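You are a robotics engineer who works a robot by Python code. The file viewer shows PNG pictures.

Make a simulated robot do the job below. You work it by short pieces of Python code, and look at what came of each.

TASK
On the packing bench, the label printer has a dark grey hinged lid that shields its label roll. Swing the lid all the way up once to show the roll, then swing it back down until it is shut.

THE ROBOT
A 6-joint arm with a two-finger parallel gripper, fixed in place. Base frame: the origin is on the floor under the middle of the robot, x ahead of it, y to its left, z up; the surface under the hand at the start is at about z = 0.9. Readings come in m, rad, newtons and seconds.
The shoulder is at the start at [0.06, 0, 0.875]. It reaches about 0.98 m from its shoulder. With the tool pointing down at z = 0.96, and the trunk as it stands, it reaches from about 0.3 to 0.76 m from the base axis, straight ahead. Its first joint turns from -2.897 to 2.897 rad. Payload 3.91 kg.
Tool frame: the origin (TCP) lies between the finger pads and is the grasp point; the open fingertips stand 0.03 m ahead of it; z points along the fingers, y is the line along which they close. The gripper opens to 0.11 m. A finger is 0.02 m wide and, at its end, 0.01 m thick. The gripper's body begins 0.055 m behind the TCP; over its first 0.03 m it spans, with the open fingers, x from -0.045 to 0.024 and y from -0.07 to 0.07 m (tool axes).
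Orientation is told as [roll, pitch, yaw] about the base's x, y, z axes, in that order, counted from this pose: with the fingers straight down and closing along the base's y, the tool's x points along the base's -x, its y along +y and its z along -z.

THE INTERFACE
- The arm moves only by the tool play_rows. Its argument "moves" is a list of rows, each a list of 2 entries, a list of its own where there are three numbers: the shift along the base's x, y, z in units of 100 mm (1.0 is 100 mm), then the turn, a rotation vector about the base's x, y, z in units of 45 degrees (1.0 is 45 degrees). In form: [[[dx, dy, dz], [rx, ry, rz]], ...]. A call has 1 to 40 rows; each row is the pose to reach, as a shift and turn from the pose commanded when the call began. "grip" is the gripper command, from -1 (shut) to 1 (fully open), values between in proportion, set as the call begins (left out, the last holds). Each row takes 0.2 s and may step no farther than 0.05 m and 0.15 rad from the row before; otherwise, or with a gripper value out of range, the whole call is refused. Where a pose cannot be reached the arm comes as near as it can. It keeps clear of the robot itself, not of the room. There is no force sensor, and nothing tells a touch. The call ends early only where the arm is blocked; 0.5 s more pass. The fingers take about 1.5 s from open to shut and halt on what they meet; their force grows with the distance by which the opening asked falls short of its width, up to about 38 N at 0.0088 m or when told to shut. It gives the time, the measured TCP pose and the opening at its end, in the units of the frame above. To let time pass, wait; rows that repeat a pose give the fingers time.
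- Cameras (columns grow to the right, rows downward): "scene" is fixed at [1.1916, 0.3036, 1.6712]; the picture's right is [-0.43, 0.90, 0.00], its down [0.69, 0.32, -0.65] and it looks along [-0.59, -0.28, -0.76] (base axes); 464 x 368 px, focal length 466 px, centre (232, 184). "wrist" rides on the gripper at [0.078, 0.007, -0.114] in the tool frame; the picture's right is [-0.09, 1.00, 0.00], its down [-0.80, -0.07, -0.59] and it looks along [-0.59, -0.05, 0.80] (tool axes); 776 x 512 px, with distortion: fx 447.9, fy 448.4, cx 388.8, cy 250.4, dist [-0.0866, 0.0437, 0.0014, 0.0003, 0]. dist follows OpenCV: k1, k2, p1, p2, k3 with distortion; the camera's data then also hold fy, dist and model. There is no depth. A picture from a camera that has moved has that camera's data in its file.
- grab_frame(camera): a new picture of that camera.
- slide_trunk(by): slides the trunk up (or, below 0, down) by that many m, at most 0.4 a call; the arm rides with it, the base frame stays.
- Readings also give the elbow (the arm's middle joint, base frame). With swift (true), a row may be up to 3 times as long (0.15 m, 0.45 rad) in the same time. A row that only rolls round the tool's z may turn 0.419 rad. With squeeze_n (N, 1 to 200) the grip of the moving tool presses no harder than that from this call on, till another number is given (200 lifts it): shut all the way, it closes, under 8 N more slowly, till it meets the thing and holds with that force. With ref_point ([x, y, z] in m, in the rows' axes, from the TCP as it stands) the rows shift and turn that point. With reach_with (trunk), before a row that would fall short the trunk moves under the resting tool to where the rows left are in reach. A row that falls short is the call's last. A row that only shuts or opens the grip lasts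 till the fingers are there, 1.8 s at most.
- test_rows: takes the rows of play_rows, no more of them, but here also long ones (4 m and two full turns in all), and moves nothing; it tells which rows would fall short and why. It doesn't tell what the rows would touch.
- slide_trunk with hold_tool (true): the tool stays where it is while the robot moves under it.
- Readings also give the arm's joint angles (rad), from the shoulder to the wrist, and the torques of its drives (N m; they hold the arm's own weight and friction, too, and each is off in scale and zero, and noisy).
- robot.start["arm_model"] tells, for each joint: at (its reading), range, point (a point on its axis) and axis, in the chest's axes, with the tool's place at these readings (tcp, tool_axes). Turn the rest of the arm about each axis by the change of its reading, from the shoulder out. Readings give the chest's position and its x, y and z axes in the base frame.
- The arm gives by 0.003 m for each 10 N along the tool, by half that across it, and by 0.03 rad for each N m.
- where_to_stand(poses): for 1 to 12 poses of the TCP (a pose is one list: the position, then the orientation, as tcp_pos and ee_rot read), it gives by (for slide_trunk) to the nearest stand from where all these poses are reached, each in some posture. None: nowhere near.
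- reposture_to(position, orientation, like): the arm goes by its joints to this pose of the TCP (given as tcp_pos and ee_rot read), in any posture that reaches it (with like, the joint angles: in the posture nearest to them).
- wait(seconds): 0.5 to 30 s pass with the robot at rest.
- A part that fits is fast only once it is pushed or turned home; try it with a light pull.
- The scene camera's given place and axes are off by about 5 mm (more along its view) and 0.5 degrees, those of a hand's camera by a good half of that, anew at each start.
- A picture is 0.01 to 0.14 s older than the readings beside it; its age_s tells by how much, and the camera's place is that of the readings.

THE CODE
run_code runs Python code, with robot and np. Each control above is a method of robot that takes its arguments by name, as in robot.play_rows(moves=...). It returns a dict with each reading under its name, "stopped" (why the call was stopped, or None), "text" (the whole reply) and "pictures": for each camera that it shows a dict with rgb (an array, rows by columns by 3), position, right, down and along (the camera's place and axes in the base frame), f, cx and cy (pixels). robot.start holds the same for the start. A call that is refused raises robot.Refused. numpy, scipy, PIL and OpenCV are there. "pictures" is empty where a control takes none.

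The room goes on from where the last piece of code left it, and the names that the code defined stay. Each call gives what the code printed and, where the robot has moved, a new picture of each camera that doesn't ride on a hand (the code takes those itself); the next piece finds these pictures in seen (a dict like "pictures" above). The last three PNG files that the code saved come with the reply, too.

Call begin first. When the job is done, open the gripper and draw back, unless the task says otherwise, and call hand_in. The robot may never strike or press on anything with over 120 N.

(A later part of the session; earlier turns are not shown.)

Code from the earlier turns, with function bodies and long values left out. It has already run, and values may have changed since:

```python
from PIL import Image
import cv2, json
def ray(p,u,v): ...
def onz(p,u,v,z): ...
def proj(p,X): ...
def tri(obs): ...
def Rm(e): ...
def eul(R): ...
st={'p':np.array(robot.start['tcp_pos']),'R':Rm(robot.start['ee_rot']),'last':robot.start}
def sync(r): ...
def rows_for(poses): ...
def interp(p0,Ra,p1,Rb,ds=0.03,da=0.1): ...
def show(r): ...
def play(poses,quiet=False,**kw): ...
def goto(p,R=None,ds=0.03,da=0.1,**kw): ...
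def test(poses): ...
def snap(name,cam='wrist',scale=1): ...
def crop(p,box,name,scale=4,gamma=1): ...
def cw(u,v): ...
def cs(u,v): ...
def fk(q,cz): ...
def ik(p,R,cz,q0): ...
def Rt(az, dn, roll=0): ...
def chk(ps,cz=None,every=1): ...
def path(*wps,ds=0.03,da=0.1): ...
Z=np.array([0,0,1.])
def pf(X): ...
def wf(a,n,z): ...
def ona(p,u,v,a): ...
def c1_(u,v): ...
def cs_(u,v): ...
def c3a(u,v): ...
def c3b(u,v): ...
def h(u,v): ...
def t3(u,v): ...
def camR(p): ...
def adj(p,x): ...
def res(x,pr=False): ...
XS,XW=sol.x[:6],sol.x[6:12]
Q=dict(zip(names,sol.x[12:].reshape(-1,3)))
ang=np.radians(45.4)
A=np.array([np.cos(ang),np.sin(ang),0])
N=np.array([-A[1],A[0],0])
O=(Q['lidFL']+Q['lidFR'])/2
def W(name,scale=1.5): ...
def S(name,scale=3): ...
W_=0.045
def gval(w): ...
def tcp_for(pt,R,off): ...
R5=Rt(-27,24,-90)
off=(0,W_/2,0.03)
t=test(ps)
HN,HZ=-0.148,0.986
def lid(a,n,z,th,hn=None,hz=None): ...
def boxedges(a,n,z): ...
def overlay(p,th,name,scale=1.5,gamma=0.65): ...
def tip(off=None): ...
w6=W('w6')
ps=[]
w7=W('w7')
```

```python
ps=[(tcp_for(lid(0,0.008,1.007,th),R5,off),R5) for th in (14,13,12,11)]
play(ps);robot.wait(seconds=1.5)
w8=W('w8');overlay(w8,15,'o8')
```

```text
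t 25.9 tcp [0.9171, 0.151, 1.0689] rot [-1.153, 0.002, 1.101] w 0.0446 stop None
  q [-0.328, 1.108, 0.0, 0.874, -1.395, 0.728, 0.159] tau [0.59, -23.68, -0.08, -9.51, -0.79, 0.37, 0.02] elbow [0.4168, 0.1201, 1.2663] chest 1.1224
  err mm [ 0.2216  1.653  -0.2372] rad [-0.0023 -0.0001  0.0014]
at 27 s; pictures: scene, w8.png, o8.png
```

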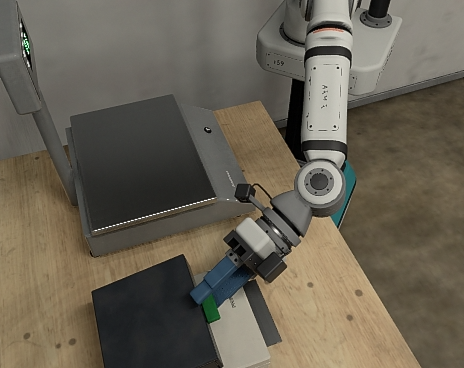

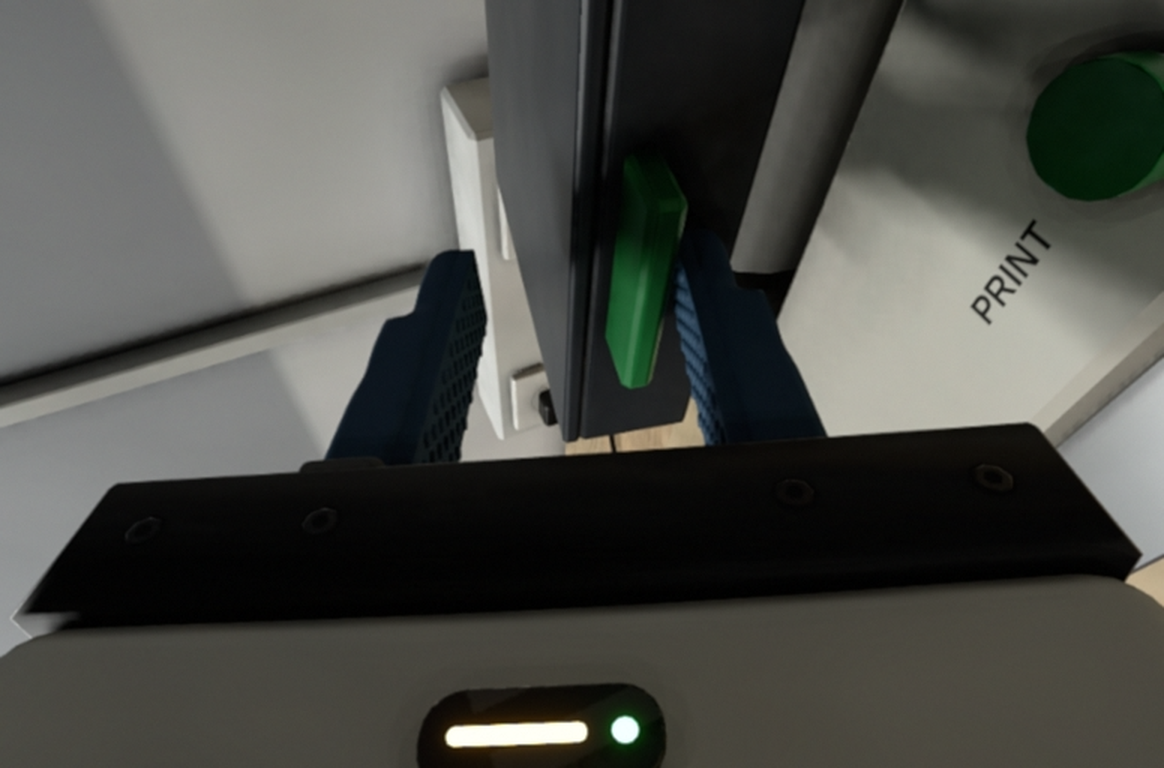

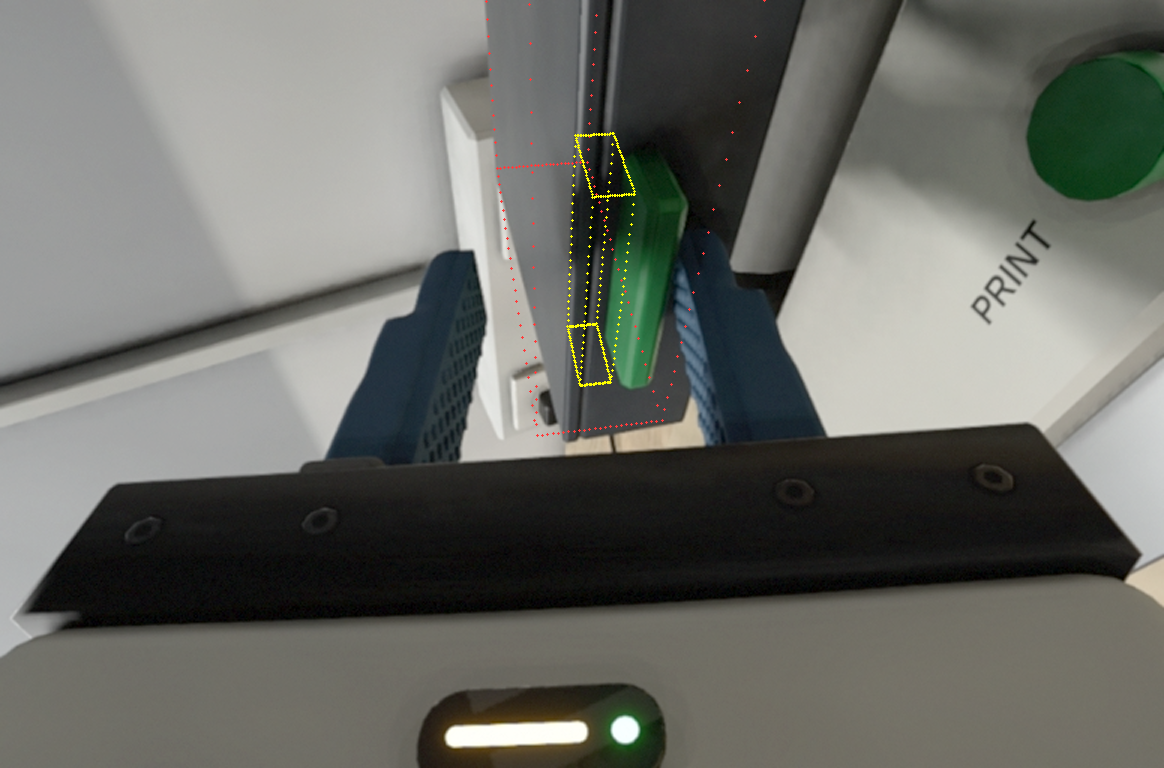

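```python
def lidR(th):
    t=np.radians(th);n=N*np.cos(t)+Z*np.sin(t);z=-N*np.sin(t)+Z*np.cos(t)
    return np.stack([A,n,z],1)
def lidbox(b,th):
    c=[np.mean(x) for x in b];return lid(*c,th),lidR(th),np.array([np.ptp(x)/2 for x in b])
LB=((-.0835,.0835),(-.148,0),(.986,1.029));TB=((-.029,.03),(0,.02),(1.012,1.0195))
def toolbox(b,p,R):
    c=np.array([np.mean(x) for x in b]);return p+R@c,R,np.array([np.ptp(x)/2 for x in b])
def fing(sg,w):
    return [((-.01,.01),(sg*w/2,sg*(w/2+.01)),(0.0,.03)),((-.01,.01),(sg*w/2,sg*(w/2+.018)),(-.055,.008))]
BODY=[((-.045,.024),(-.075,.075),(-.14,-.055)),((.06,.10),(-.013,.027),(-.14,-.10))]
def sat(b1,b2):
    c1,R1,h1=b1;c2,R2,h2=b2
    ax=np.concatenate([R1.T,R2.T,np.cross(R1.T[:,None],R2.T[None]).reshape(9,3)])
    nn=np.linalg.norm(ax,axis=1);ax=ax[nn>1e-6]/nn[nn>1e-6,None]
    return (np.abs(ax@(c2-c1))-np.abs(ax@R1)@h1-np.abs(ax@R2)@h2).max()
def gap(bs,lb,p,R,th): return min(sat(toolbox(b,p,R),lidbox(lb,th)) for b in bs)
def corners(b,p,R): return np.array([p+R@np.array([x,y,z]) for x in b[0] for y in b[1] for z in b[2]])
def tolid(X,th): return (X-lid(0,0,1.0,th))@lidR(th)+np.array([0,0,1.0])
from scipy.optimize import brentq
def place(th,R,w,a,clr=0.006):
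    # left finger: innermost corner clr off the front face, touching the tab's underside
    L=lidR(th);f=fing(1,w)
    p=lid(a,0.01,0.99,th)-R@np.array([0,w/2+.005,.03])
    c=tolid(corners(f[0],p,R),th);p=p+L[:,1]*(clr-c[:,1].min())
    s=brentq(lambda s:gap(f,TB,p+L[:,2]*s,R,th),-0.02,0.024)
    return p+L[:,2]*s
def play_range(p,R,w,th):
    fs=fing(1,w)+fing(-1,w)
    g=lambda t:min(gap(fs,LB,p,R,t),gap(fs,TB,p,R,t))
    ts=np.arange(th-14,th+25,0.5);gs=np.array([g(t) for t in ts])
    i0=np.argmin(np.abs(ts-th-1.5))
    if gs[i0]<0: return None
    lo=[t for t,x in zip(ts[:i0],gs[:i0]) if x<0];hi=[t for t,x in zip(ts[i0:],gs[i0:]) if x<0]
    return (max(lo)-th if lo else None,min(hi)-th if hi else None)
def report(th,az,dn,roll,w,a,clr=0.006):
    R=Rt(az,dn,roll);p=place(th,R,w,a,clr)
    wr=p-0.205*R[:,2];reach=np.linalg.norm(wr-np.array([0.06,0,1.1225]))
    rt=tolid(p+R@np.array([0,-w/2,.03]),th)
    print(th,(az,dn,roll),'reach %.3f'%reach,'rtip',rt,'play',play_range(p,R,w,th),'gapR %.4f gapL %.4f body %.3f'%(gap(fing(-1,w),LB,p,R,th),gap(fing(1,w),LB,p,R,th),gap(BODY,LB,p,R,th)))
for w,a in((0.09,0.004),(0.10,0.012)):
  print('w',w,'a',a)
  for th in(55,70,85,100,110):
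    for az,dn,roll in((-15,10,0),(-15,10,10),(-15,10,20),(-10,5,10),(-10,5,20)):
        report(th,az,dn,roll,w,a)
```

```text
w 0.09 a 0.004
55 (-15, 10, 0) reach 0.699 rtip [-0.0786 -0.0123  1.0419] play None gapR 0.0006 gapL 0.0060 body 0.041
55 (-15, 10, 10) reach 0.697 rtip [-0.0788 -0.0238  1.0296] play None gapR -0.0054 gapL 0.0060 body 0.041
55 (-15, 10, 20) reach 0.697 rtip [-0.0764 -0.0343  1.0172] play None gapR -0.0093 gapL 0.0060 body 0.041
55 (-10, 5, 10) reach 0.692 rtip [-0.0738 -0.0279  1.0365] play None gapR -0.0075 gapL 0.0060 body 0.033
55 (-10, 5, 20) reach 0.691 rtip [-0.0711 -0.0392  1.0244] play None gapR -0.0148 gapL 0.0060 body 0.033
70 (-15, 10, 0) reach 0.727 rtip [-0.0786 -0.0005  1.0509] play (np.float64(0.0), np.float64(4.5)) gapR 0.0060 gapL 0.0060 body 0.034
70 (-15, 10, 10) reach 0.725 rtip [-0.0788 -0.0143  1.0419] play None gapR -0.0005 gapL 0.0060 body 0.035
70 (-15, 10, 20) reach 0.723 rtip [-0.0764 -0.0276  1.0314] play None gapR -0.0093 gapL 0.0060 body 0.035
70 (-10, 5, 10) reach 0.719 rtip [-0.0738 -0.0168  1.0498] play None gapR 0.0012 gapL 0.0060 body 0.026
70 (-10, 5, 20) reach 0.718 rtip [-0.0711 -0.0306  1.0402] play None gapR -0.0084 gapL 0.0060 body 0.027
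85 (-15, 10, 0) reach 0.756 rtip [-0.0786  0.0118  1.0552] play (np.float64(-0.5), None) gapR 0.0088 gapL 0.0060 body 0.028
85 (-15, 10, 10) reach 0.754 rtip [-0.0788 -0.0035  1.0504] play (np.float64(-0.5), np.float64(4.0)) gapR 0.0045 gapL 0.0060 body 0.028
85 (-15, 10, 20) reach 0.752 rtip [-0.0764 -0.0185  1.0441] play None gapR -0.0024 gapL 0.0060 body 0.028
85 (-10, 5, 10) reach 0.749 rtip [-0.0738 -0.0042  1.0585] play (np.float64(-0.5), np.float64(5.0)) gapR 0.0067 gapL 0.0060 body 0.020
85 (-10, 5, 20) reach 0.748 rtip [-0.0711 -0.0194  1.0531] play None gapR -0.0002 gapL 0.0060 body 0.021
100 (-15, 10, 0) reach 0.785 rtip [-0.0786  0.0245  1.0556] play (np.float64(-0.5), None) gapR 0.0153 gapL 0.0060 body 0.022
100 (-15, 10, 10) reach 0.783 rtip [-0.0788  0.008   1.0552] play (np.float64(-0.5), None) gapR 0.0077 gapL 0.0060 body 0.022
100 (-15, 10, 20) reach 0.782 rtip [-0.0764 -0.0078  1.0532] play (np.float64(-0.5), np.float64(3.0)) gapR 0.0030 gapL 0.0060 body 0.023
100 (-10, 5, 10) reach 0.780 rtip [-0.0738  0.0109  1.0631] play (np.float64(-0.5), None) gapR 0.0106 gapL 0.0059 body 0.015
100 (-10, 5, 20) reach 0.779 rtip [-0.0711 -0.0049  1.0622] play (np.float64(-0.5), np.float64(5.0)) gapR 0.0061 gapL 0.0060 body 0.014
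110 (-15, 10, 0) reach 0.803 rtip [-0.0786  0.0366  1.0518] play (np.float64(0.0), None) gapR 0.0248 gapL 0.0058 body 0.021
110 (-15, 10, 10) reach 0.802 rtip [-0.0788  0.0195  1.0551] play (np.float64(0.0), None) gapR 0.0086 gapL 0.0059 body 0.019
110 (-15, 10, 20) reach 0.801 rtip [-0.0764  0.0039  1.057 ] play (np.float64(0.0), np.float64(5.0)) gapR 0.0058 gapL 0.0059 body 0.016
110 (-10, 5, 10) reach 0.799 rtip [-0.0738  0.0242  1.0618] play (np.float64(0.0), None) gapR 0.0115 gapL 0.0056 body 0.011
110 (-10, 5, 20) reach 0.799 rtip [-0.0711  0.0085  1.0648] play (np.float64(0.0), np.float64(6.5)) gapR 0.0090 gapL 0.0053 body 0.008
w 0.1 a 0.012
55 (-15, 10, 0) reach 0.704 rtip [-0.0793 -0.0151  1.046 ] play (np.float64(0.0), np.float64(3.0)) gapR 0.0037 gapL 0.0060 body 0.037
55 (-15, 10, 10) reach 0.702 rtip [-0.0795 -0.0278  1.0324] play None gapR -0.0047 gapL 0.0060 body 0.038
55 (-15, 10, 20) reach 0.701 rtip [-0.0769 -0.0395  1.0186] play None gapR -0.0088 gapL 0.0060 body 0.037
55 (-10, 5, 10) reach 0.696 rtip [-0.074  -0.0325  1.04  ] play None gapR -0.0050 gapL 0.0060 body 0.028
55 (-10, 5, 20) reach 0.696 rtip [-0.071  -0.0449  1.0266] play None gapR -0.0149 gapL 0.0060 body 0.028
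70 (-15, 10, 0) reach 0.731 rtip [-0.0793 -0.0022  1.0555] play (np.float64(0.0), np.float64(7.0)) gapR 0.0091 gapL 0.0060 body 0.030
70 (-15, 10, 10) reach 0.729 rtip [-0.0795 -0.0175  1.0456] play (np.float64(-0.5), np.float64(2.0)) gapR 0.0021 gapL 0.0060 body 0.031
70 (-15, 10, 20) reach 0.727 rtip [-0.0769 -0.0321  1.0342] play None gapR -0.0079 gapL 0.0060 body 0.031
70 (-10, 5, 10) reach 0.724 rtip [-0.074  -0.0203  1.0544] play (np.float64(0.0), np.float64(3.5)) gapR 0.0041 gapL 0.0060 body 0.022
70 (-10, 5, 20) reach 0.723 rtip [-0.071  -0.0355  1.0438] play None gapR -0.0063 gapL 0.0060 body 0.022
85 (-15, 10, 0) reach 0.760 rtip [-0.0793  0.0114  1.0602] play (np.float64(0.0), None) gapR 0.0116 gapL 0.0060 body 0.024
85 (-15, 10, 10) reach 0.758 rtip [-0.0795 -0.0056  1.0548] play (np.float64(-0.5), np.float64(6.5)) gapR 0.0073 gapL 0.0060 body 0.024
85 (-15, 10, 20) reach 0.756 rtip [-0.0769 -0.0222  1.048 ] play None gapR -0.0001 gapL 0.0060 body 0.024
85 (-10, 5, 10) reach 0.754 rtip [-0.074  -0.0064  1.0638] play (np.float64(-0.5), np.float64(7.5)) gapR 0.0099 gapL 0.0060 body 0.016
85 (-10, 5, 20) reach 0.753 rtip [-0.071  -0.0233  1.0579] play (np.float64(-0.5), np.float64(2.5)) gapR 0.0024 gapL 0.0060 body 0.016
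100 (-15, 10, 0) reach 0.789 rtip [-0.0793  0.0254  1.0604] play (np.float64(-0.5), None) gapR 0.0162 gapL 0.0060 body 0.019
100 (-15, 10, 10) reach 0.787 rtip [-0.0795  0.0071  1.06  ] play (np.float64(-0.5), None) gapR 0.0107 gapL 0.0060 body 0.019
100 (-15, 10, 20) reach 0.786 rtip [-0.0769 -0.0104  1.0578] play (np.float64(-0.5), np.float64(5.5)) gapR 0.0056 gapL 0.0060 body 0.019
100 (-10, 5, 10) reach 0.784 rtip [-0.074   0.0101  1.0688] play (np.float64(-0.5), None) gapR 0.0140 gapL 0.0059 body 0.010
100 (-10, 5, 20) reach 0.784 rtip [-0.071  -0.0073  1.0678] play (np.float64(-0.5), np.float64(7.5)) gapR 0.0092 gapL 0.0060 body 0.010
110 (-15, 10, 0) reach 0.807 rtip [-0.0793  0.0382  1.0565] play (np.float64(0.0), None) gapR 0.0267 gapL 0.0058 body 0.017
110 (-15, 10, 10) reach 0.806 rtip [-0.0795  0.0195  1.06  ] play (np.float64(0.0), None) gapR 0.0117 gapL 0.0059 body 0.015
110 (-15, 10, 20) reach 0.805 rtip [-0.0769  0.0021  1.062 ] play (np.float64(0.0), np.float64(7.5)) gapR 0.0087 gapL 0.0059 body 0.012
110 (-10, 5, 10) reach 0.803 rtip [-0.074   0.0244  1.0675] play (np.float64(0.0), None) gapR 0.0149 gapL 0.0056 body 0.006
110 (-10, 5, 20) reach 0.803 rtip [-0.071   0.007   1.0707] play (np.float64(0.0), None) gapR 0.0124 gapL 0.0053 body 0.003
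at 27 s; pictures: none, as the robot has not moved
```

```python
def placeR(th,R,w,n=-0.014,ov=0.011):
    # right pad touches the lid's top-left edge, ov behind its tip
    f=fing(-1,w)
    p=lid(-0.0835,n,1.029,th)-R@np.array([0,-w/2,.03-ov])
    s=brentq(lambda s:gap(f,LB,p-R[:,1]*s,R,th),-0.003,0.03)
    return p-R[:,1]*s
def range2(p,R,w,th):
    fs=fing(1,w)+fing(-1,w)
    g=lambda t:min(gap(fs,LB,p,R,t),gap(fs,TB,p,R,t))
    if g(th-0.7)<0:return None
    for t in np.arange(1,30,0.5):
        if g(th-t)<0:return float(t)
    return 99
def repR(th,az,dn,roll,w,n=-0.014,ov=0.011):
    R=Rt(az,dn,roll);p=placeR(th,R,w,n,ov)
    reach=np.linalg.norm(p-0.205*R[:,2]-np.array([0.06,0,1.1225]))
    pl=range2(p,R,w,th);t2=th-(pl if pl and pl<99 else 0)
    c=tolid(corners(fing(1,w)[0],p,R),t2);rt=tolid(p+R@np.array([0,-w/2,.03]),th)
    print(th,(az,dn,roll,n,ov),'reach %.3f'%reach,'play',pl,'Ltip a %.3f n %.3f'%(tolid(p+R@np.array([0,w/2+.005,.03]),t2)[0],c[:,1].min()),'gapL %.4f %.4f body %.3f'%(gap(fing(1,w),LB,p,R,th),gap(fing(1,w),LB,p,R,t2),gap(BODY,LB,p,R,th)),'rt',rt)
w=0.10
for th,rolls in((60,(-5,0,5)),(70,(0,5,10)),(80,(5,10,15)),(90,(10,15,20)),(100,(15,20,25)),(110,(20,25,30))):
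    for az,dn in((-15,10),(-10,8),(-7,8)):
        for roll in rolls: repR(th,az,dn,roll,w)
```

```text
60 (-15, 10, -5, -0.014, 0.011) reach 0.706 play None Ltip a 0.010 n -0.011 gapL -0.0043 -0.0043 body 0.038 rt [-0.0801 -0.0208  1.0373]
60 (-15, 10, 0, -0.014, 0.011) reach 0.707 play None Ltip a 0.010 n -0.004 gapL -0.0042 -0.0042 body 0.038 rt [-0.0809 -0.0211  1.0376]
60 (-15, 10, 5, -0.014, 0.011) reach 0.707 play 2.0 Ltip a 0.010 n 0.002 gapL 0.0022 0.0018 body 0.038 rt [-0.0818 -0.0217  1.0378]
60 (-10, 8, -5, -0.014, 0.011) reach 0.694 play 1.5 Ltip a 0.006 n -0.007 gapL 0.0028 -0.0004 body 0.039 rt [-0.0794 -0.0204  1.0374]
60 (-10, 8, 0, -0.014, 0.011) reach 0.695 play 1.5 Ltip a 0.006 n -0.000 gapL 0.0025 -0.0004 body 0.039 rt [-0.0802 -0.0208  1.0377]
60 (-10, 8, 5, -0.014, 0.011) reach 0.695 play 4.0 Ltip a 0.006 n 0.006 gapL 0.0061 0.0056 body 0.039 rt [-0.0811 -0.0214  1.038 ]
60 (-7, 8, -5, -0.014, 0.011) reach 0.689 play 3.5 Ltip a 0.003 n -0.005 gapL 0.0071 -0.0003 body 0.041 rt [-0.0791 -0.0203  1.0373]
60 (-7, 8, 0, -0.014, 0.011) reach 0.689 play 7.5 Ltip a 0.003 n 0.001 gapL 0.0067 0.0013 body 0.041 rt [-0.0799 -0.0208  1.0377]
60 (-7, 8, 5, -0.014, 0.011) reach 0.690 play 6.0 Ltip a 0.003 n 0.008 gapL 0.0082 0.0075 body 0.041 rt [-0.0807 -0.0214  1.038 ]
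70 (-15, 10, 0, -0.014, 0.011) reach 0.722 play None Ltip a 0.011 n -0.011 gapL -0.0062 -0.0062 body 0.036 rt [-0.0798 -0.0193  1.0381]
70 (-15, 10, 5, -0.014, 0.011) reach 0.723 play None Ltip a 0.011 n -0.004 gapL -0.0038 -0.0038 body 0.036 rt [-0.0806 -0.0197  1.0384]
70 (-15, 10, 10, -0.014, 0.011) reach 0.723 play 2.0 Ltip a 0.010 n 0.003 gapL 0.0033 0.0028 body 0.036 rt [-0.0815 -0.0202  1.0386]
70 (-10, 8, 0, -0.014, 0.011) reach 0.711 play None Ltip a 0.007 n -0.008 gapL 0.0014 0.0014 body 0.037 rt [-0.0791 -0.0189  1.0381]
70 (-10, 8, 5, -0.014, 0.011) reach 0.711 play None Ltip a 0.007 n -0.001 gapL 0.0011 0.0011 body 0.037 rt [-0.0799 -0.0193  1.0384]
70 (-10, 8, 10, -0.014, 0.011) reach 0.711 play 5.0 Ltip a 0.006 n 0.005 gapL 0.0062 0.0054 body 0.037 rt [-0.0807 -0.0199  1.0387]
70 (-7, 8, 0, -0.014, 0.011) reach 0.706 play 3.0 Ltip a 0.004 n -0.007 gapL 0.0057 -0.0011 body 0.039 rt [-0.0787 -0.0189  1.0379]
70 (-7, 8, 5, -0.014, 0.011) reach 0.706 play 8.0 Ltip a 0.004 n -0.000 gapL 0.0053 -0.0001 body 0.039 rt [-0.0795 -0.0193  1.0383]
70 (-7, 8, 10, -0.014, 0.011) reach 0.707 play 6.5 Ltip a 0.003 n 0.007 gapL 0.0077 0.0069 body 0.039 rt [-0.0803 -0.0199  1.0387]
80 (-15, 10, 5, -0.014, 0.011) reach 0.739 play None Ltip a 0.012 n -0.010 gapL -0.0070 -0.0070 body 0.035 rt [-0.0797 -0.0178  1.0388]
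80 (-15, 10, 10, -0.014, 0.011) reach 0.739 play None Ltip a 0.011 n -0.003 gapL -0.0025 -0.0025 body 0.035 rt [-0.0805 -0.0182  1.0391]
80 (-15, 10, 15, -0.014, 0.011) reach 0.739 play 3.0 Ltip a 0.009 n 0.004 gapL 0.0051 0.0043 body 0.035 rt [-0.0813 -0.0187  1.0394]
80 (-10, 8, 5, -0.014, 0.011) reach 0.727 play None Ltip a 0.008 n -0.009 gapL 0.0008 0.0008 body 0.037 rt [-0.0789 -0.0174  1.0386]
80 (-10, 8, 10, -0.014, 0.011) reach 0.728 play None Ltip a 0.007 n -0.001 gapL 0.0006 0.0006 body 0.037 rt [-0.0797 -0.0178  1.039 ]
80 (-10, 8, 15, -0.014, 0.011) reach 0.728 play 6.0 Ltip a 0.005 n 0.006 gapL 0.0069 0.0058 body 0.037 rt [-0.0804 -0.0184  1.0393]
80 (-7, 8, 5, -0.014, 0.011) reach 0.723 play 2.5 Ltip a 0.005 n -0.008 gapL 0.0052 -0.0008 body 0.038 rt [-0.0784 -0.0174  1.0384]
80 (-7, 8, 10, -0.014, 0.011) reach 0.723 play 4.5 Ltip a 0.004 n -0.000 gapL 0.0049 -0.0000 body 0.038 rt [-0.0792 -0.0178  1.0388]
80 (-7, 8, 15, -0.014, 0.011) reach 0.723 play 7.5 Ltip a 0.003 n 0.007 gapL 0.0076 0.0066 body 0.038 rt [-0.0799 -0.0184  1.0392]
90 (-15, 10, 10, -0.014, 0.011) reach 0.755 play None Ltip a 0.012 n -0.009 gapL -0.0068 -0.0068 body 0.035 rt [-0.0797 -0.0162  1.0392]
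90 (-15, 10, 15, -0.014, 0.011) reach 0.755 play None Ltip a 0.010 n -0.001 gapL -0.0006 -0.0006 body 0.035 rt [-0.0805 -0.0166  1.0396]
90 (-15, 10, 20, -0.014, 0.011) reach 0.755 play 4.0 Ltip a 0.008 n 0.006 gapL 0.0073 0.0062 body 0.035 rt [-0.0812 -0.0171  1.0399]
90 (-10, 8, 10, -0.014, 0.011) reach 0.744 play None Ltip a 0.008 n -0.008 gapL 0.0013 0.0013 body 0.037 rt [-0.0788 -0.0158  1.0389]
90 (-10, 8, 15, -0.014, 0.011) reach 0.744 play None Ltip a 0.006 n -0.000 gapL 0.0010 0.0010 body 0.037 rt [-0.0795 -0.0162  1.0394]
90 (-10, 8, 20, -0.014, 0.011) reach 0.744 play 7.0 Ltip a 0.004 n 0.006 gapL 0.0078 0.0065 body 0.037 rt [-0.0802 -0.0168  1.0398]
90 (-7, 8, 10, -0.014, 0.011) reach 0.739 play 2.5 Ltip a 0.005 n -0.008 gapL 0.0057 -0.0006 body 0.038 rt [-0.0783 -0.0158  1.0387]
90 (-7, 8, 15, -0.014, 0.011) reach 0.740 play 2.5 Ltip a 0.004 n -0.000 gapL 0.0053 -0.0000 body 0.038 rt [-0.079  -0.0162  1.0391]
90 (-7, 8, 20, -0.014, 0.011) reach 0.740 play 8.5 Ltip a 0.002 n 0.007 gapL 0.0078 0.0065 body 0.038 rt [-0.0797 -0.0168  1.0396]
100 (-15, 10, 15, -0.014, 0.011) reach 0.770 play None Ltip a 0.011 n -0.007 gapL -0.0055 -0.0055 body 0.036 rt [-0.0797 -0.0146  1.0395]
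100 (-15, 10, 20, -0.014, 0.011) reach 0.770 play 6.0 Ltip a 0.008 n -0.000 gapL 0.0014 -0.0000 body 0.036 rt [-0.0804 -0.0149  1.0399]
100 (-15, 10, 25, -0.014, 0.011) reach 0.770 play 5.5 Ltip a 0.005 n 0.008 gapL 0.0094 0.0080 body 0.036 rt [-0.0812 -0.0155  1.0403]
100 (-10, 8, 15, -0.014, 0.011) reach 0.760 play 1.5 Ltip a 0.007 n -0.008 gapL 0.0027 -0.0011 body 0.038 rt [-0.0787 -0.0142  1.039 ]
100 (-10, 8, 20, -0.014, 0.011) reach 0.760 play 6.0 Ltip a 0.005 n -0.000 gapL 0.0025 -0.0001 body 0.038 rt [-0.0794 -0.0146  1.0395]
100 (-10, 8, 25, -0.014, 0.011) reach 0.760 play 8.5 Ltip a 0.002 n 0.007 gapL 0.0086 0.0070 body 0.038 rt [-0.0801 -0.0151  1.04  ]
100 (-7, 8, 15, -0.014, 0.011) reach 0.755 play 3.0 Ltip a 0.005 n -0.008 gapL 0.0071 -0.0006 body 0.040 rt [-0.0781 -0.0143  1.0387]
100 (-7, 8, 20, -0.014, 0.011) reach 0.756 play 3.0 Ltip a 0.002 n -0.000 gapL 0.0068 -0.0001 body 0.040 rt [-0.0788 -0.0146  1.0392]
100 (-7, 8, 25, -0.014, 0.011) reach 0.756 play 10.0 Ltip a -0.000 n 0.006 gapL 0.0078 0.0064 body 0.040 rt [-0.0794 -0.0151  1.0397]
110 (-15, 10, 20, -0.014, 0.011) reach 0.784 play None Ltip a 0.009 n -0.009 gapL -0.0034 -0.0034 body 0.033 rt [-0.0797 -0.0129  1.0394]
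110 (-15, 10, 25, -0.014, 0.011) reach 0.784 play 8.0 Ltip a 0.006 n 0.001 gapL 0.0026 0.0010 body 0.033 rt [-0.0804 -0.0133  1.0399]
110 (-15, 10, 30, -0.014, 0.011) reach 0.784 play 7.5 Ltip a 0.002 n 0.009 gapL 0.0104 0.0088 body 0.034 rt [-0.0811 -0.0138  1.0403]
110 (-10, 8, 20, -0.014, 0.011) reach 0.774 play 2.0 Ltip a 0.006 n -0.011 gapL 0.0049 -0.0000 body 0.035 rt [-0.0785 -0.0126  1.0388]
110 (-10, 8, 25, -0.014, 0.011) reach 0.774 play 5.0 Ltip a 0.003 n -0.002 gapL 0.0049 -0.0001 body 0.035 rt [-0.0792 -0.0129  1.0394]
110 (-10, 8, 30, -0.014, 0.011) reach 0.774 play 10.5 Ltip a -0.001 n 0.007 gapL 0.0095 0.0071 body 0.035 rt [-0.0799 -0.0134  1.0399]
110 (-7, 8, 20, -0.014, 0.011) reach 0.770 play 4.0 Ltip a 0.003 n -0.011 gapL 0.0092 -0.0009 body 0.036 rt [-0.0779 -0.0127  1.0385]
110 (-7, 8, 25, -0.014, 0.011) reach 0.771 play 4.0 Ltip a 0.001 n -0.003 gapL 0.0091 -0.0005 body 0.037 rt [-0.0786 -0.013   1.039 ]
110 (-7, 8, 30, -0.014, 0.011) reach 0.771 play 11.5 Ltip a -0.003 n 0.006 gapL 0.0092 0.0060 body 0.037 rt [-0.0792 -0.0135  1.0396]
at 27 s; pictures: none, as the robot has not moved
```

```python
WW=0.105
def ori(th):
    az=np.interp(th,[18,55,110],[-27,-10,-9]);dn=np.interp(th,[18,55,110],[24,9,7])
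    roll=np.interp(th,[18,28,52,60,110],[-90,-70,-2,5,29])
    return az,dn,roll
def poseL(th,w=WW):
    R=Rt(*ori(th));return place(th,R,w,np.interp(th,[18,50,70],[0,0.011,0.011]),np.interp(th,[18,40],[0.005,0.006])),R
def poseR(th,w=WW):
    R=Rt(*ori(th));return placeR(th,R,w,-0.014,np.interp(th,[90,110],[0.015,0.011])),R
for th in(14,18,24,30,36,42,48,52,56,60,65,70,75,80):
    p,R=poseL(th);rt=tolid(p+R@np.array([0,-WW/2,.03]),th)
    print(th,np.round(ori(th)),'Ltip',tolid(p+R@np.array([0,WW/2+.005,.03]),th),'rt',rt,'play',play_range(p,R,WW,th),'gapR %.4f gapL %.4f body %.3f'%(gap(fing(-1,WW),LB,p,R,th),gap(fing(1,WW),LB,p,R,th),gap(BODY,LB,p,R,th)),'lowest %.3f'%min(corners(b,p,R)[:,2].min() for b in BODY))
for th in(60,70,80,90,100,105,110):
    repR(th,*np.round(ori(th),1),WW,-0.014,np.interp(th,[90,110],[0.015,0.011]))
chk([poseL(t) for t in range(14,72,4)]+[poseR(t) for t in range(78,112,4)])
```

```text
14 [-27.  24. -90.] Ltip [-0.      0.0087  1.0034] rt [ 0.0135 -0.0084  1.1113] play (np.float64(0.0), None) gapR 0.0815 gapL 0.0050 body 0.080 lowest 1.059
18 [-27.  24. -90.] Ltip [-0.      0.0083  1.0043] rt [ 0.0135 -0.0012  1.113 ] play (np.float64(0.0), None) gapR 0.0831 gapL 0.0050 body 0.081 lowest 1.070
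24 [-24.  22. -78.] Ltip [0.0021 0.0085 1.0063] rt [-0.0056  0.0081  1.1161] play (np.float64(-0.5), None) gapR 0.0865 gapL 0.0053 body 0.081 lowest 1.079
30 [-21.  19. -64.] Ltip [0.0041 0.0097 1.0048] rt [-0.0269  0.0145  1.1102] play (np.float64(0.0), None) gapR 0.0794 gapL 0.0055 body 0.078 lowest 1.084
36 [-19.  17. -47.] Ltip [0.0062 0.0109 1.0033] rt [-0.0507  0.0132  1.0974] play (np.float64(-0.5), None) gapR 0.0635 gapL 0.0058 body 0.073 lowest 1.087
42 [-16.  14. -30.] Ltip [0.0083 0.0123 1.0026] rt [-0.0685  0.0056  1.0811] play (np.float64(0.0), None) gapR 0.0414 gapL 0.0060 body 0.062 lowest 1.069
48 [-13.  12. -13.] Ltip [0.0103 0.0137 1.0025] rt [-0.0784 -0.0081  1.0638] play (np.float64(0.0), np.float64(11.0)) gapR 0.0189 gapL 0.0060 body 0.046 lowest 1.056
52 [-11.  10.  -2.] Ltip [0.011  0.0145 1.0026] rt [-0.0806 -0.0199  1.0529] play (np.float64(0.0), np.float64(7.0)) gapR 0.0107 gapL 0.0060 body 0.034 lowest 1.050
56 [-10.   9.   2.] Ltip [0.011  0.0151 1.0037] rt [-0.0797 -0.022   1.0536] play (np.float64(0.0), np.float64(7.0)) gapR 0.0102 gapL 0.0060 body 0.030 lowest 1.051
60 [-10.   9.   5.] Ltip [0.011  0.0154 1.0045] rt [-0.0799 -0.0234  1.0527] play (np.float64(0.0), np.float64(6.5)) gapR 0.0090 gapL 0.0060 body 0.029 lowest 1.052
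65 [-10.   9.   7.] Ltip [0.011  0.0158 1.0054] rt [-0.0798 -0.0225  1.0543] play (np.float64(0.0), np.float64(7.0)) gapR 0.0095 gapL 0.0060 body 0.026 lowest 1.055
70 [-10.   8.  10.] Ltip [0.011  0.0161 1.0062] rt [-0.0795 -0.0217  1.056 ] play (np.float64(-0.5), np.float64(7.5)) gapR 0.0099 gapL 0.0060 body 0.024 lowest 1.057
75 [-10.   8.  12.] Ltip [0.011  0.0164 1.0068] rt [-0.079  -0.021   1.0577] play (np.float64(0.0), np.float64(8.0)) gapR 0.0102 gapL 0.0060 body 0.022 lowest 1.057
80 [-10.   8.  15.] Ltip [0.011  0.0167 1.0073] rt [-0.0784 -0.0204  1.0596] play (np.float64(0.0), np.float64(8.5)) gapR 0.0105 gapL 0.0060 body 0.019 lowest 1.057
60 (np.float64(-9.9), np.float64(8.8), np.float64(5.0), -0.014, np.float64(0.015)) reach 0.700 play 4.0 Ltip a 0.012 n 0.005 gapL 0.0057 0.0052 body 0.035 rt [-0.0789 -0.0237  1.0404]
70 (np.float64(-9.7), np.float64(8.5), np.float64(9.8), -0.014, np.float64(0.015)) reach 0.716 play 5.0 Ltip a 0.012 n 0.005 gapL 0.0060 0.0052 body 0.034 rt [-0.0784 -0.0217  1.0415]
80 (np.float64(-9.5), np.float64(8.1), np.float64(14.6), -0.014, np.float64(0.015)) reach 0.732 play 6.0 Ltip a 0.011 n 0.006 gapL 0.0070 0.0059 body 0.033 rt [-0.078  -0.0195  1.0424]
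90 (np.float64(-9.4), np.float64(7.7), np.float64(19.4), -0.014, np.float64(0.015)) reach 0.748 play 7.5 Ltip a 0.010 n 0.007 gapL 0.0080 0.0066 body 0.033 rt [-0.0777 -0.0172  1.0429]
100 (np.float64(-9.2), np.float64(7.4), np.float64(24.2), -0.014, np.float64(0.013)) reach 0.761 play 9.5 Ltip a 0.007 n 0.007 gapL 0.0089 0.0073 body 0.037 rt [-0.0786 -0.0149  1.0415]
105 (np.float64(-9.1), np.float64(7.2), np.float64(26.6), -0.014, np.float64(0.012)) reach 0.767 play 11.0 Ltip a 0.005 n 0.007 gapL 0.0094 0.0072 body 0.036 rt [-0.079  -0.0139  1.0406]
110 (np.float64(-9.0), np.float64(7.0), np.float64(29.0), -0.014, np.float64(0.011)) reach 0.773 play 12.0 Ltip a 0.003 n 0.007 gapL 0.0101 0.0069 body 0.035 rt [-0.0795 -0.0131  1.0397]
0 [0.9305 0.142  1.1056] [-0.31  1.11  0.77 -1.28  0.74  0.01] 0.0
1 [0.9339 0.1386 1.1164] [-0.31  1.11  0.74 -1.25  0.74 -0.04] 0.0
2 [0.9336 0.1291 1.1278] [-0.29  1.07  0.81 -1.33  0.69  0.16] 0.0
3 [0.933  0.12   1.1349] [-0.27  1.03  0.88 -1.42  0.64  0.37] 0.0
4 [0.932  0.1096 1.1399] [-0.26  1.    0.95 -1.52  0.59  0.63] 0.0
5 [0.9311 0.098  1.1422] [-0.23  0.97  1.01 -1.65  0.55  0.93] 0.0
6 [0.9316 0.0867 1.1424] [-0.21  0.96  1.05 -1.79  0.51  1.25] 0.0
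7 [0.9335 0.0764 1.1411] [-0.19  0.95  1.09 -1.94  0.49  1.58] 0.0
8 [0.937  0.067  1.1383] [-0.17  0.95  1.1  -2.09  0.47  1.9 ] 0.0
9 [0.9424 0.0588 1.1341] [-0.15  0.97  1.11 -2.24  0.46  2.23] 0.0
10 [0.9493 0.0504 1.133 ] [-0.13  0.98  1.09 -2.38  0.45  2.48] 0.0
11 [0.9568 0.0428 1.1355] [-0.11  1.    1.06 -2.41  0.43  2.56] 0.0
12 [0.9643 0.0353 1.1379] [-0.1   1.02  1.02 -2.4   0.4   2.59] 0.0
13 [0.9722 0.0275 1.1404] [-0.09  1.04  0.97 -2.39  0.38  2.6 ] 0.0
14 [0.9803 0.0197 1.1419] [-0.07  1.06  0.92 -2.37  0.35  2.61] 0.0
15 [0.9857 0.0158 1.1395] [-0.07  1.08  0.88 -2.37  0.34  2.68] 0.0
16 [0.9927 0.0086 1.1397] [-0.06  1.11  0.83 -2.35  0.31  2.68] 0.0
17 [0.9996 0.0015 1.1393] [-0.05  1.14  0.78 -2.33  0.29  2.68] 0.0
18 [ 1.0063 -0.0057  1.1381] [-0.04  1.17  0.72 -2.29  0.27  2.67] 0.0
19 [ 1.0121 -0.0125  1.1364] [-0.03  1.2   0.66 -2.25  0.24  2.66] 0.0
20 [ 1.0178 -0.0193  1.1341] [-0.02  1.23  0.6  -2.19  0.22  2.63] 0.0
21 [ 1.0231 -0.0259  1.1311] [-0.01  1.27  0.53 -2.1   0.19  2.57] 0.0
22 [ 1.0283 -0.0323  1.1275] [ 0.    1.32  0.44 -1.94  0.17  2.44] 0.0
23 [ 1.0331 -0.0385  1.1233] [ 0.01  1.39  0.3  -1.56  0.15  2.09] 0.0
at 27 s; pictures: none, as the robot has not moved
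```

```python
play([poseL(t,0.045) for t in(12.5,14,16,18)])
for w in(0.06,0.075,0.09,WW):
    p,R=poseL(18,w)
    play(interp(st['p'],st['R'],p,R,ds=0.003),grip=gval(w),quiet=True);print(w,st['last']['grip_width'],tip())
ps=[poseL(t) for t in np.arange(19,36.1,1)]
t=test(ps)
if 'every row' in t['text']:
    play(ps)
w9=W('w9');overlay(w9,36,'o9');s9=S('s9');overlay(s9,36,'os9',3)
```

```text
t 28.6 tcp [0.9239, 0.144, 1.0895] rot [-1.151, 0.002, 1.1] w 0.0446 stop None
  q [-0.318, 1.101, 0.0, 0.833, -1.34, 0.73, 0.082] tau [0.51, -23.26, -0.08, -10.34, -0.65, 0.2, -0.03] elbow [0.4165, 0.1158, 1.2714] chest 1.1224
  err mm [ 0.8554 -0.1298  0.497 ] rad [-0.0014  0.0017  0.0004]
0.06 0.0597 [ 0.001  -0.0068  1.0577]
0.075 0.0748 [ 0.0005 -0.0079  1.0589]
0.09 0.0897 [ 0.0003 -0.0061  1.0579]
0.105 0.1049 [-0.0001 -0.0055  1.0577]
every row is in reach
t 36.4 tcp [0.9306, 0.0937, 1.144] rot [-1.181, -0.707, 0.985] w 0.1049 stop None
  q [-0.223, 0.96, 0.0, 1.031, -1.71, 0.529, 1.082] tau [0.32, -22.76, -0.3, -10.19, -0.45, 0.55, 0.02] elbow [0.4016, 0.0768, 1.3188] chest 1.1224
  err mm [-0.5621  1.4043  1.455 ] rad [0.0014 0.0012 0.0016]
at 36 s; pictures: scene, o9.png, s9.png, os9.png
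```

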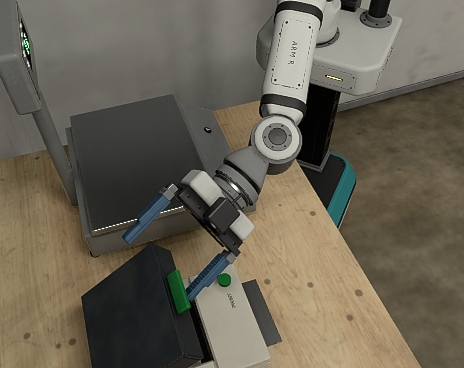

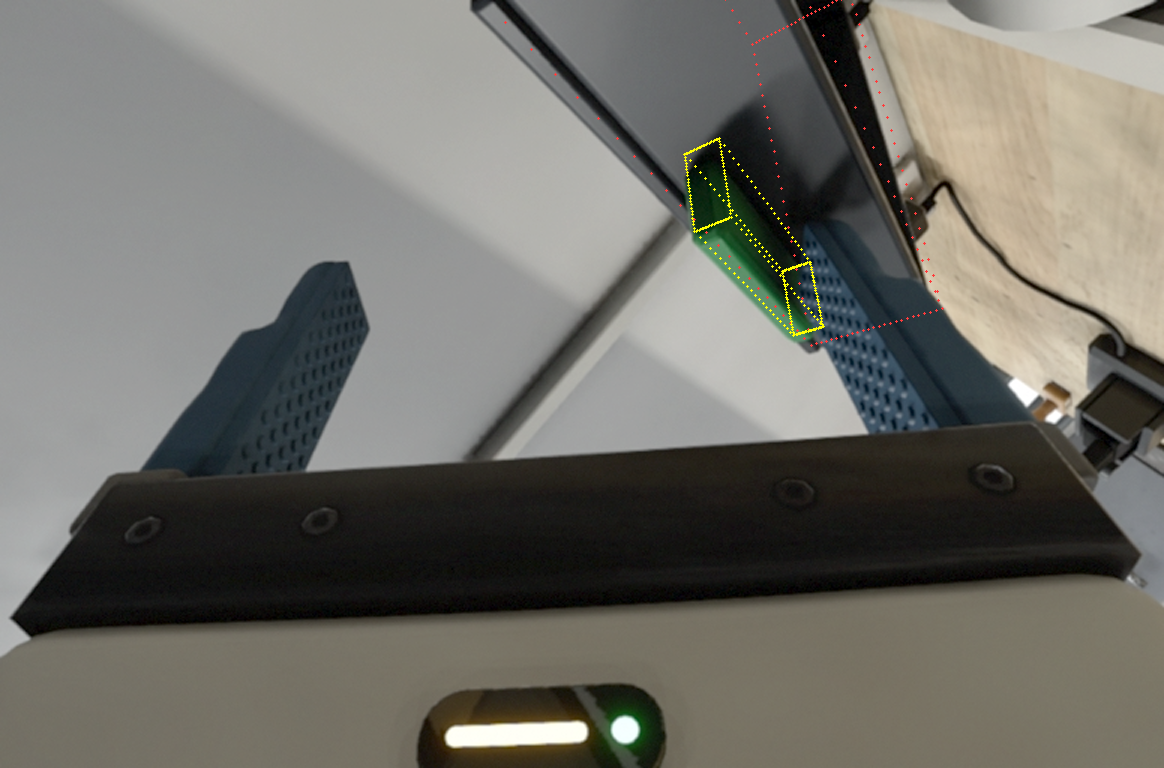

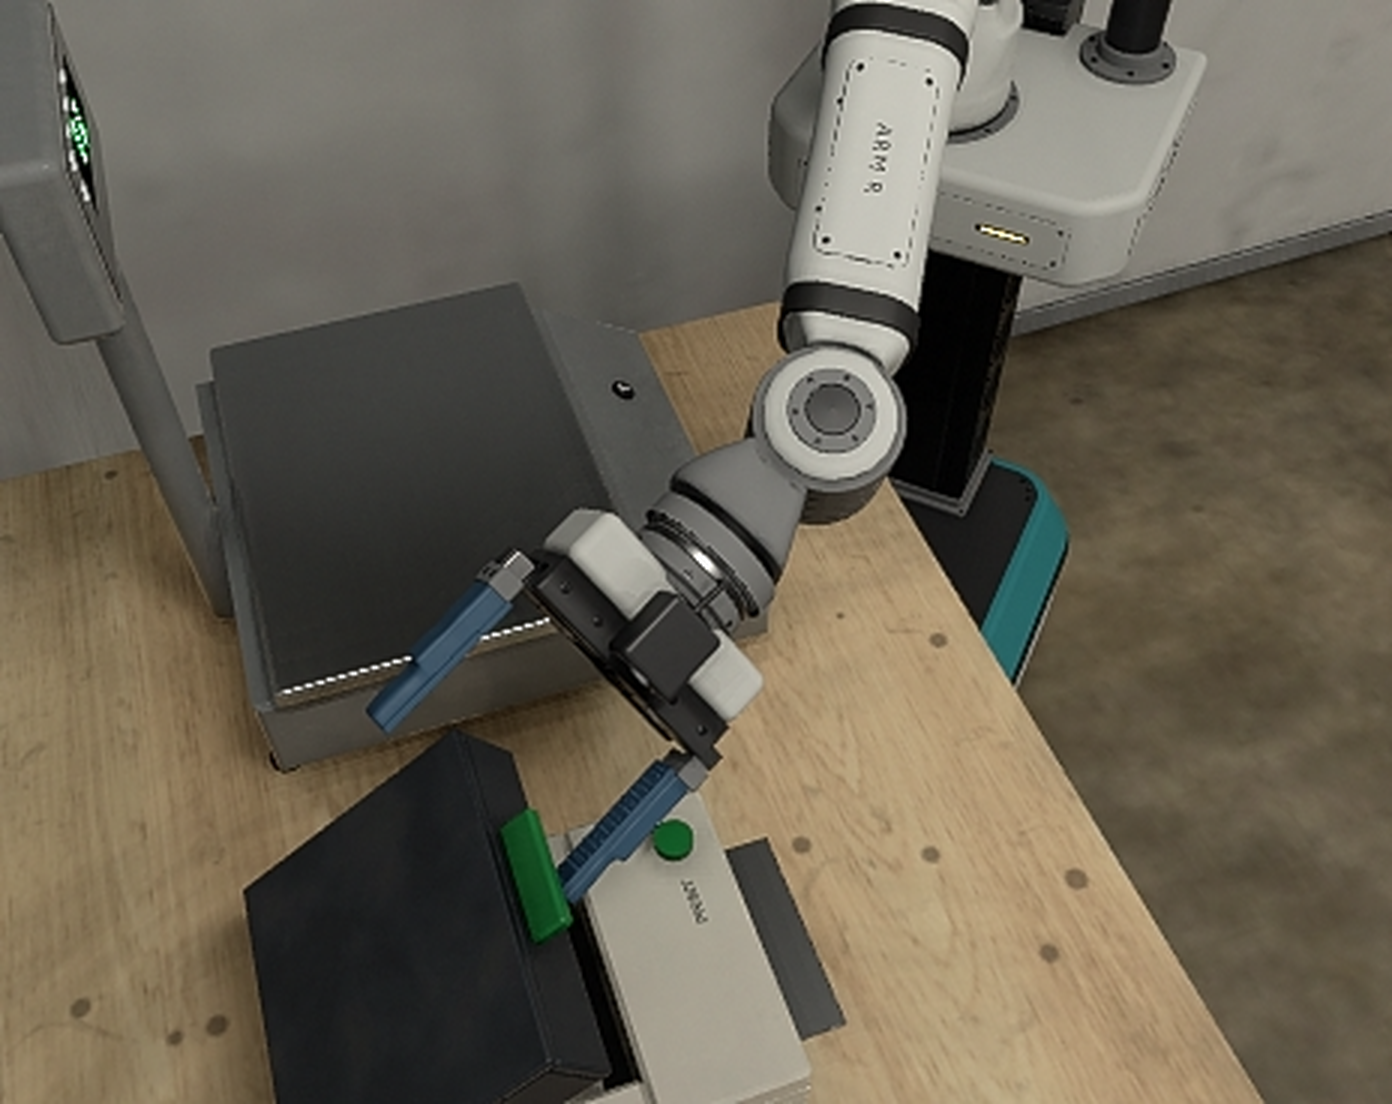

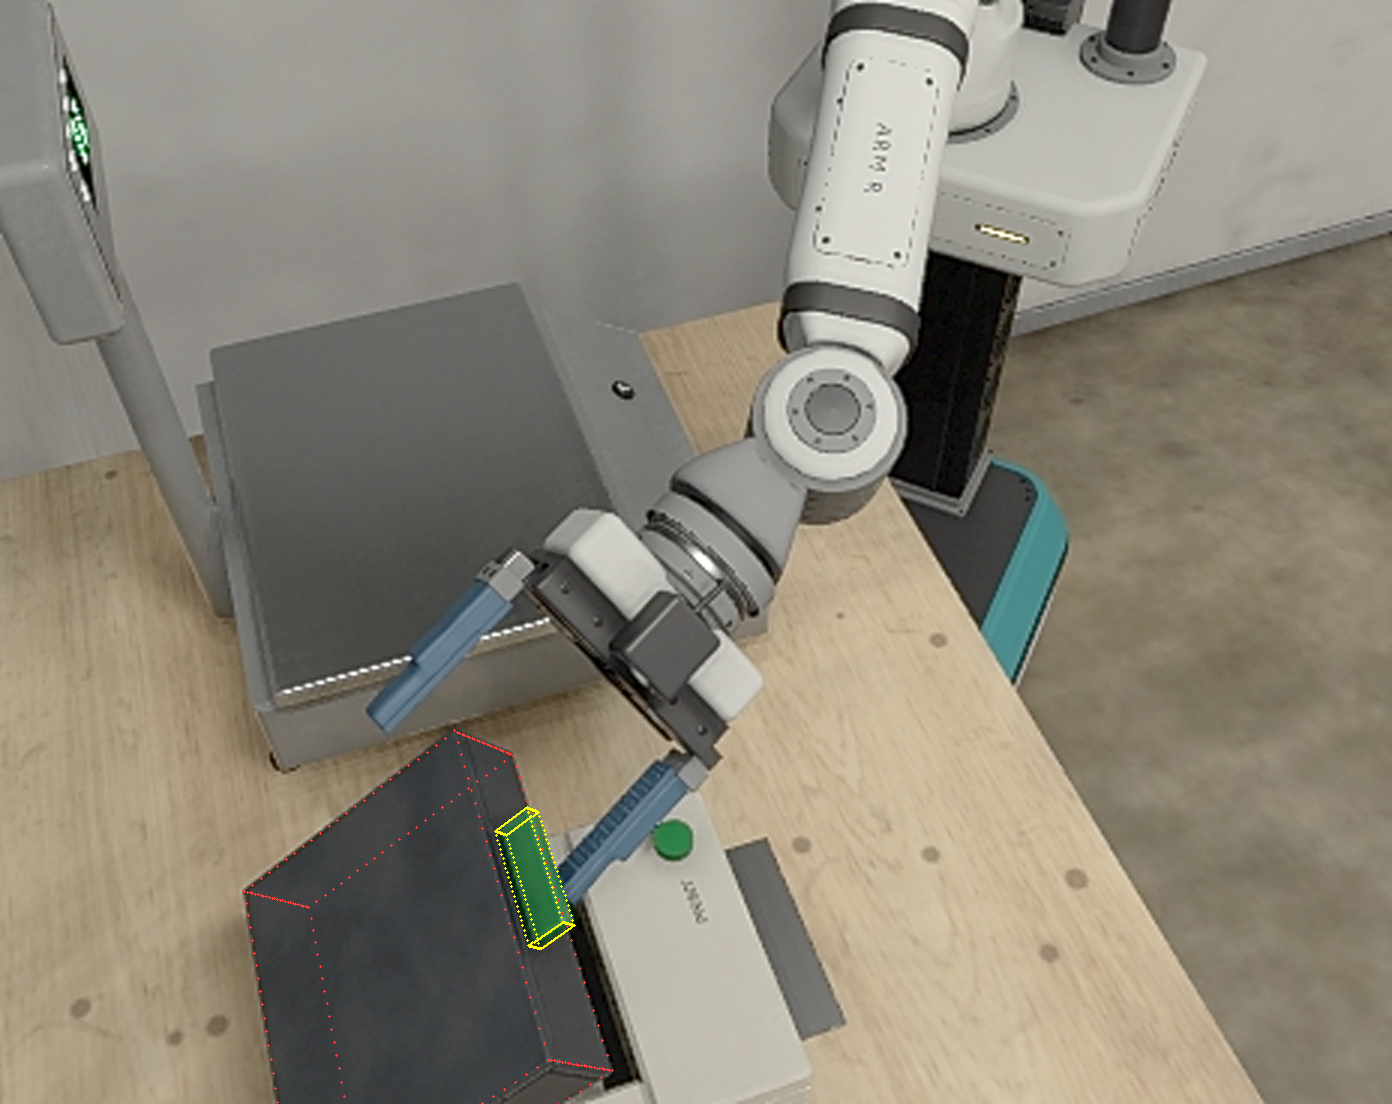

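```python
ps=[poseL(t) for t in np.arange(37,56.1,1)]
t=test(ps)
if 'every row' in t['text']:
    play(ps)
w10=W('w10');s10=S('s10');overlay(w10,56,'o10');overlay(s10,56,'os10',3);crop(s10,(60,190,260,368),'c1',6,0.7)
```

```text
every row is in reach
t 40.8 tcp [0.9521, 0.0474, 1.1355] rot [0.156, -1.414, -0.333] w 0.1048 stop None
  q [-0.119, 0.986, 0.0, 1.084, -2.41, 0.44, 2.531] tau [0.72, -21.83, -0.12, -9.94, -0.13, 1.28, 0.0] elbow [0.4108, 0.0406, 1.3126] chest 1.1224
  err mm [-1.1049  0.9413  1.2073] rad [-0.0019 -0.0013 -0.0006]
at 41 s; pictures: scene, o10.png, os10.png, c1.png
```

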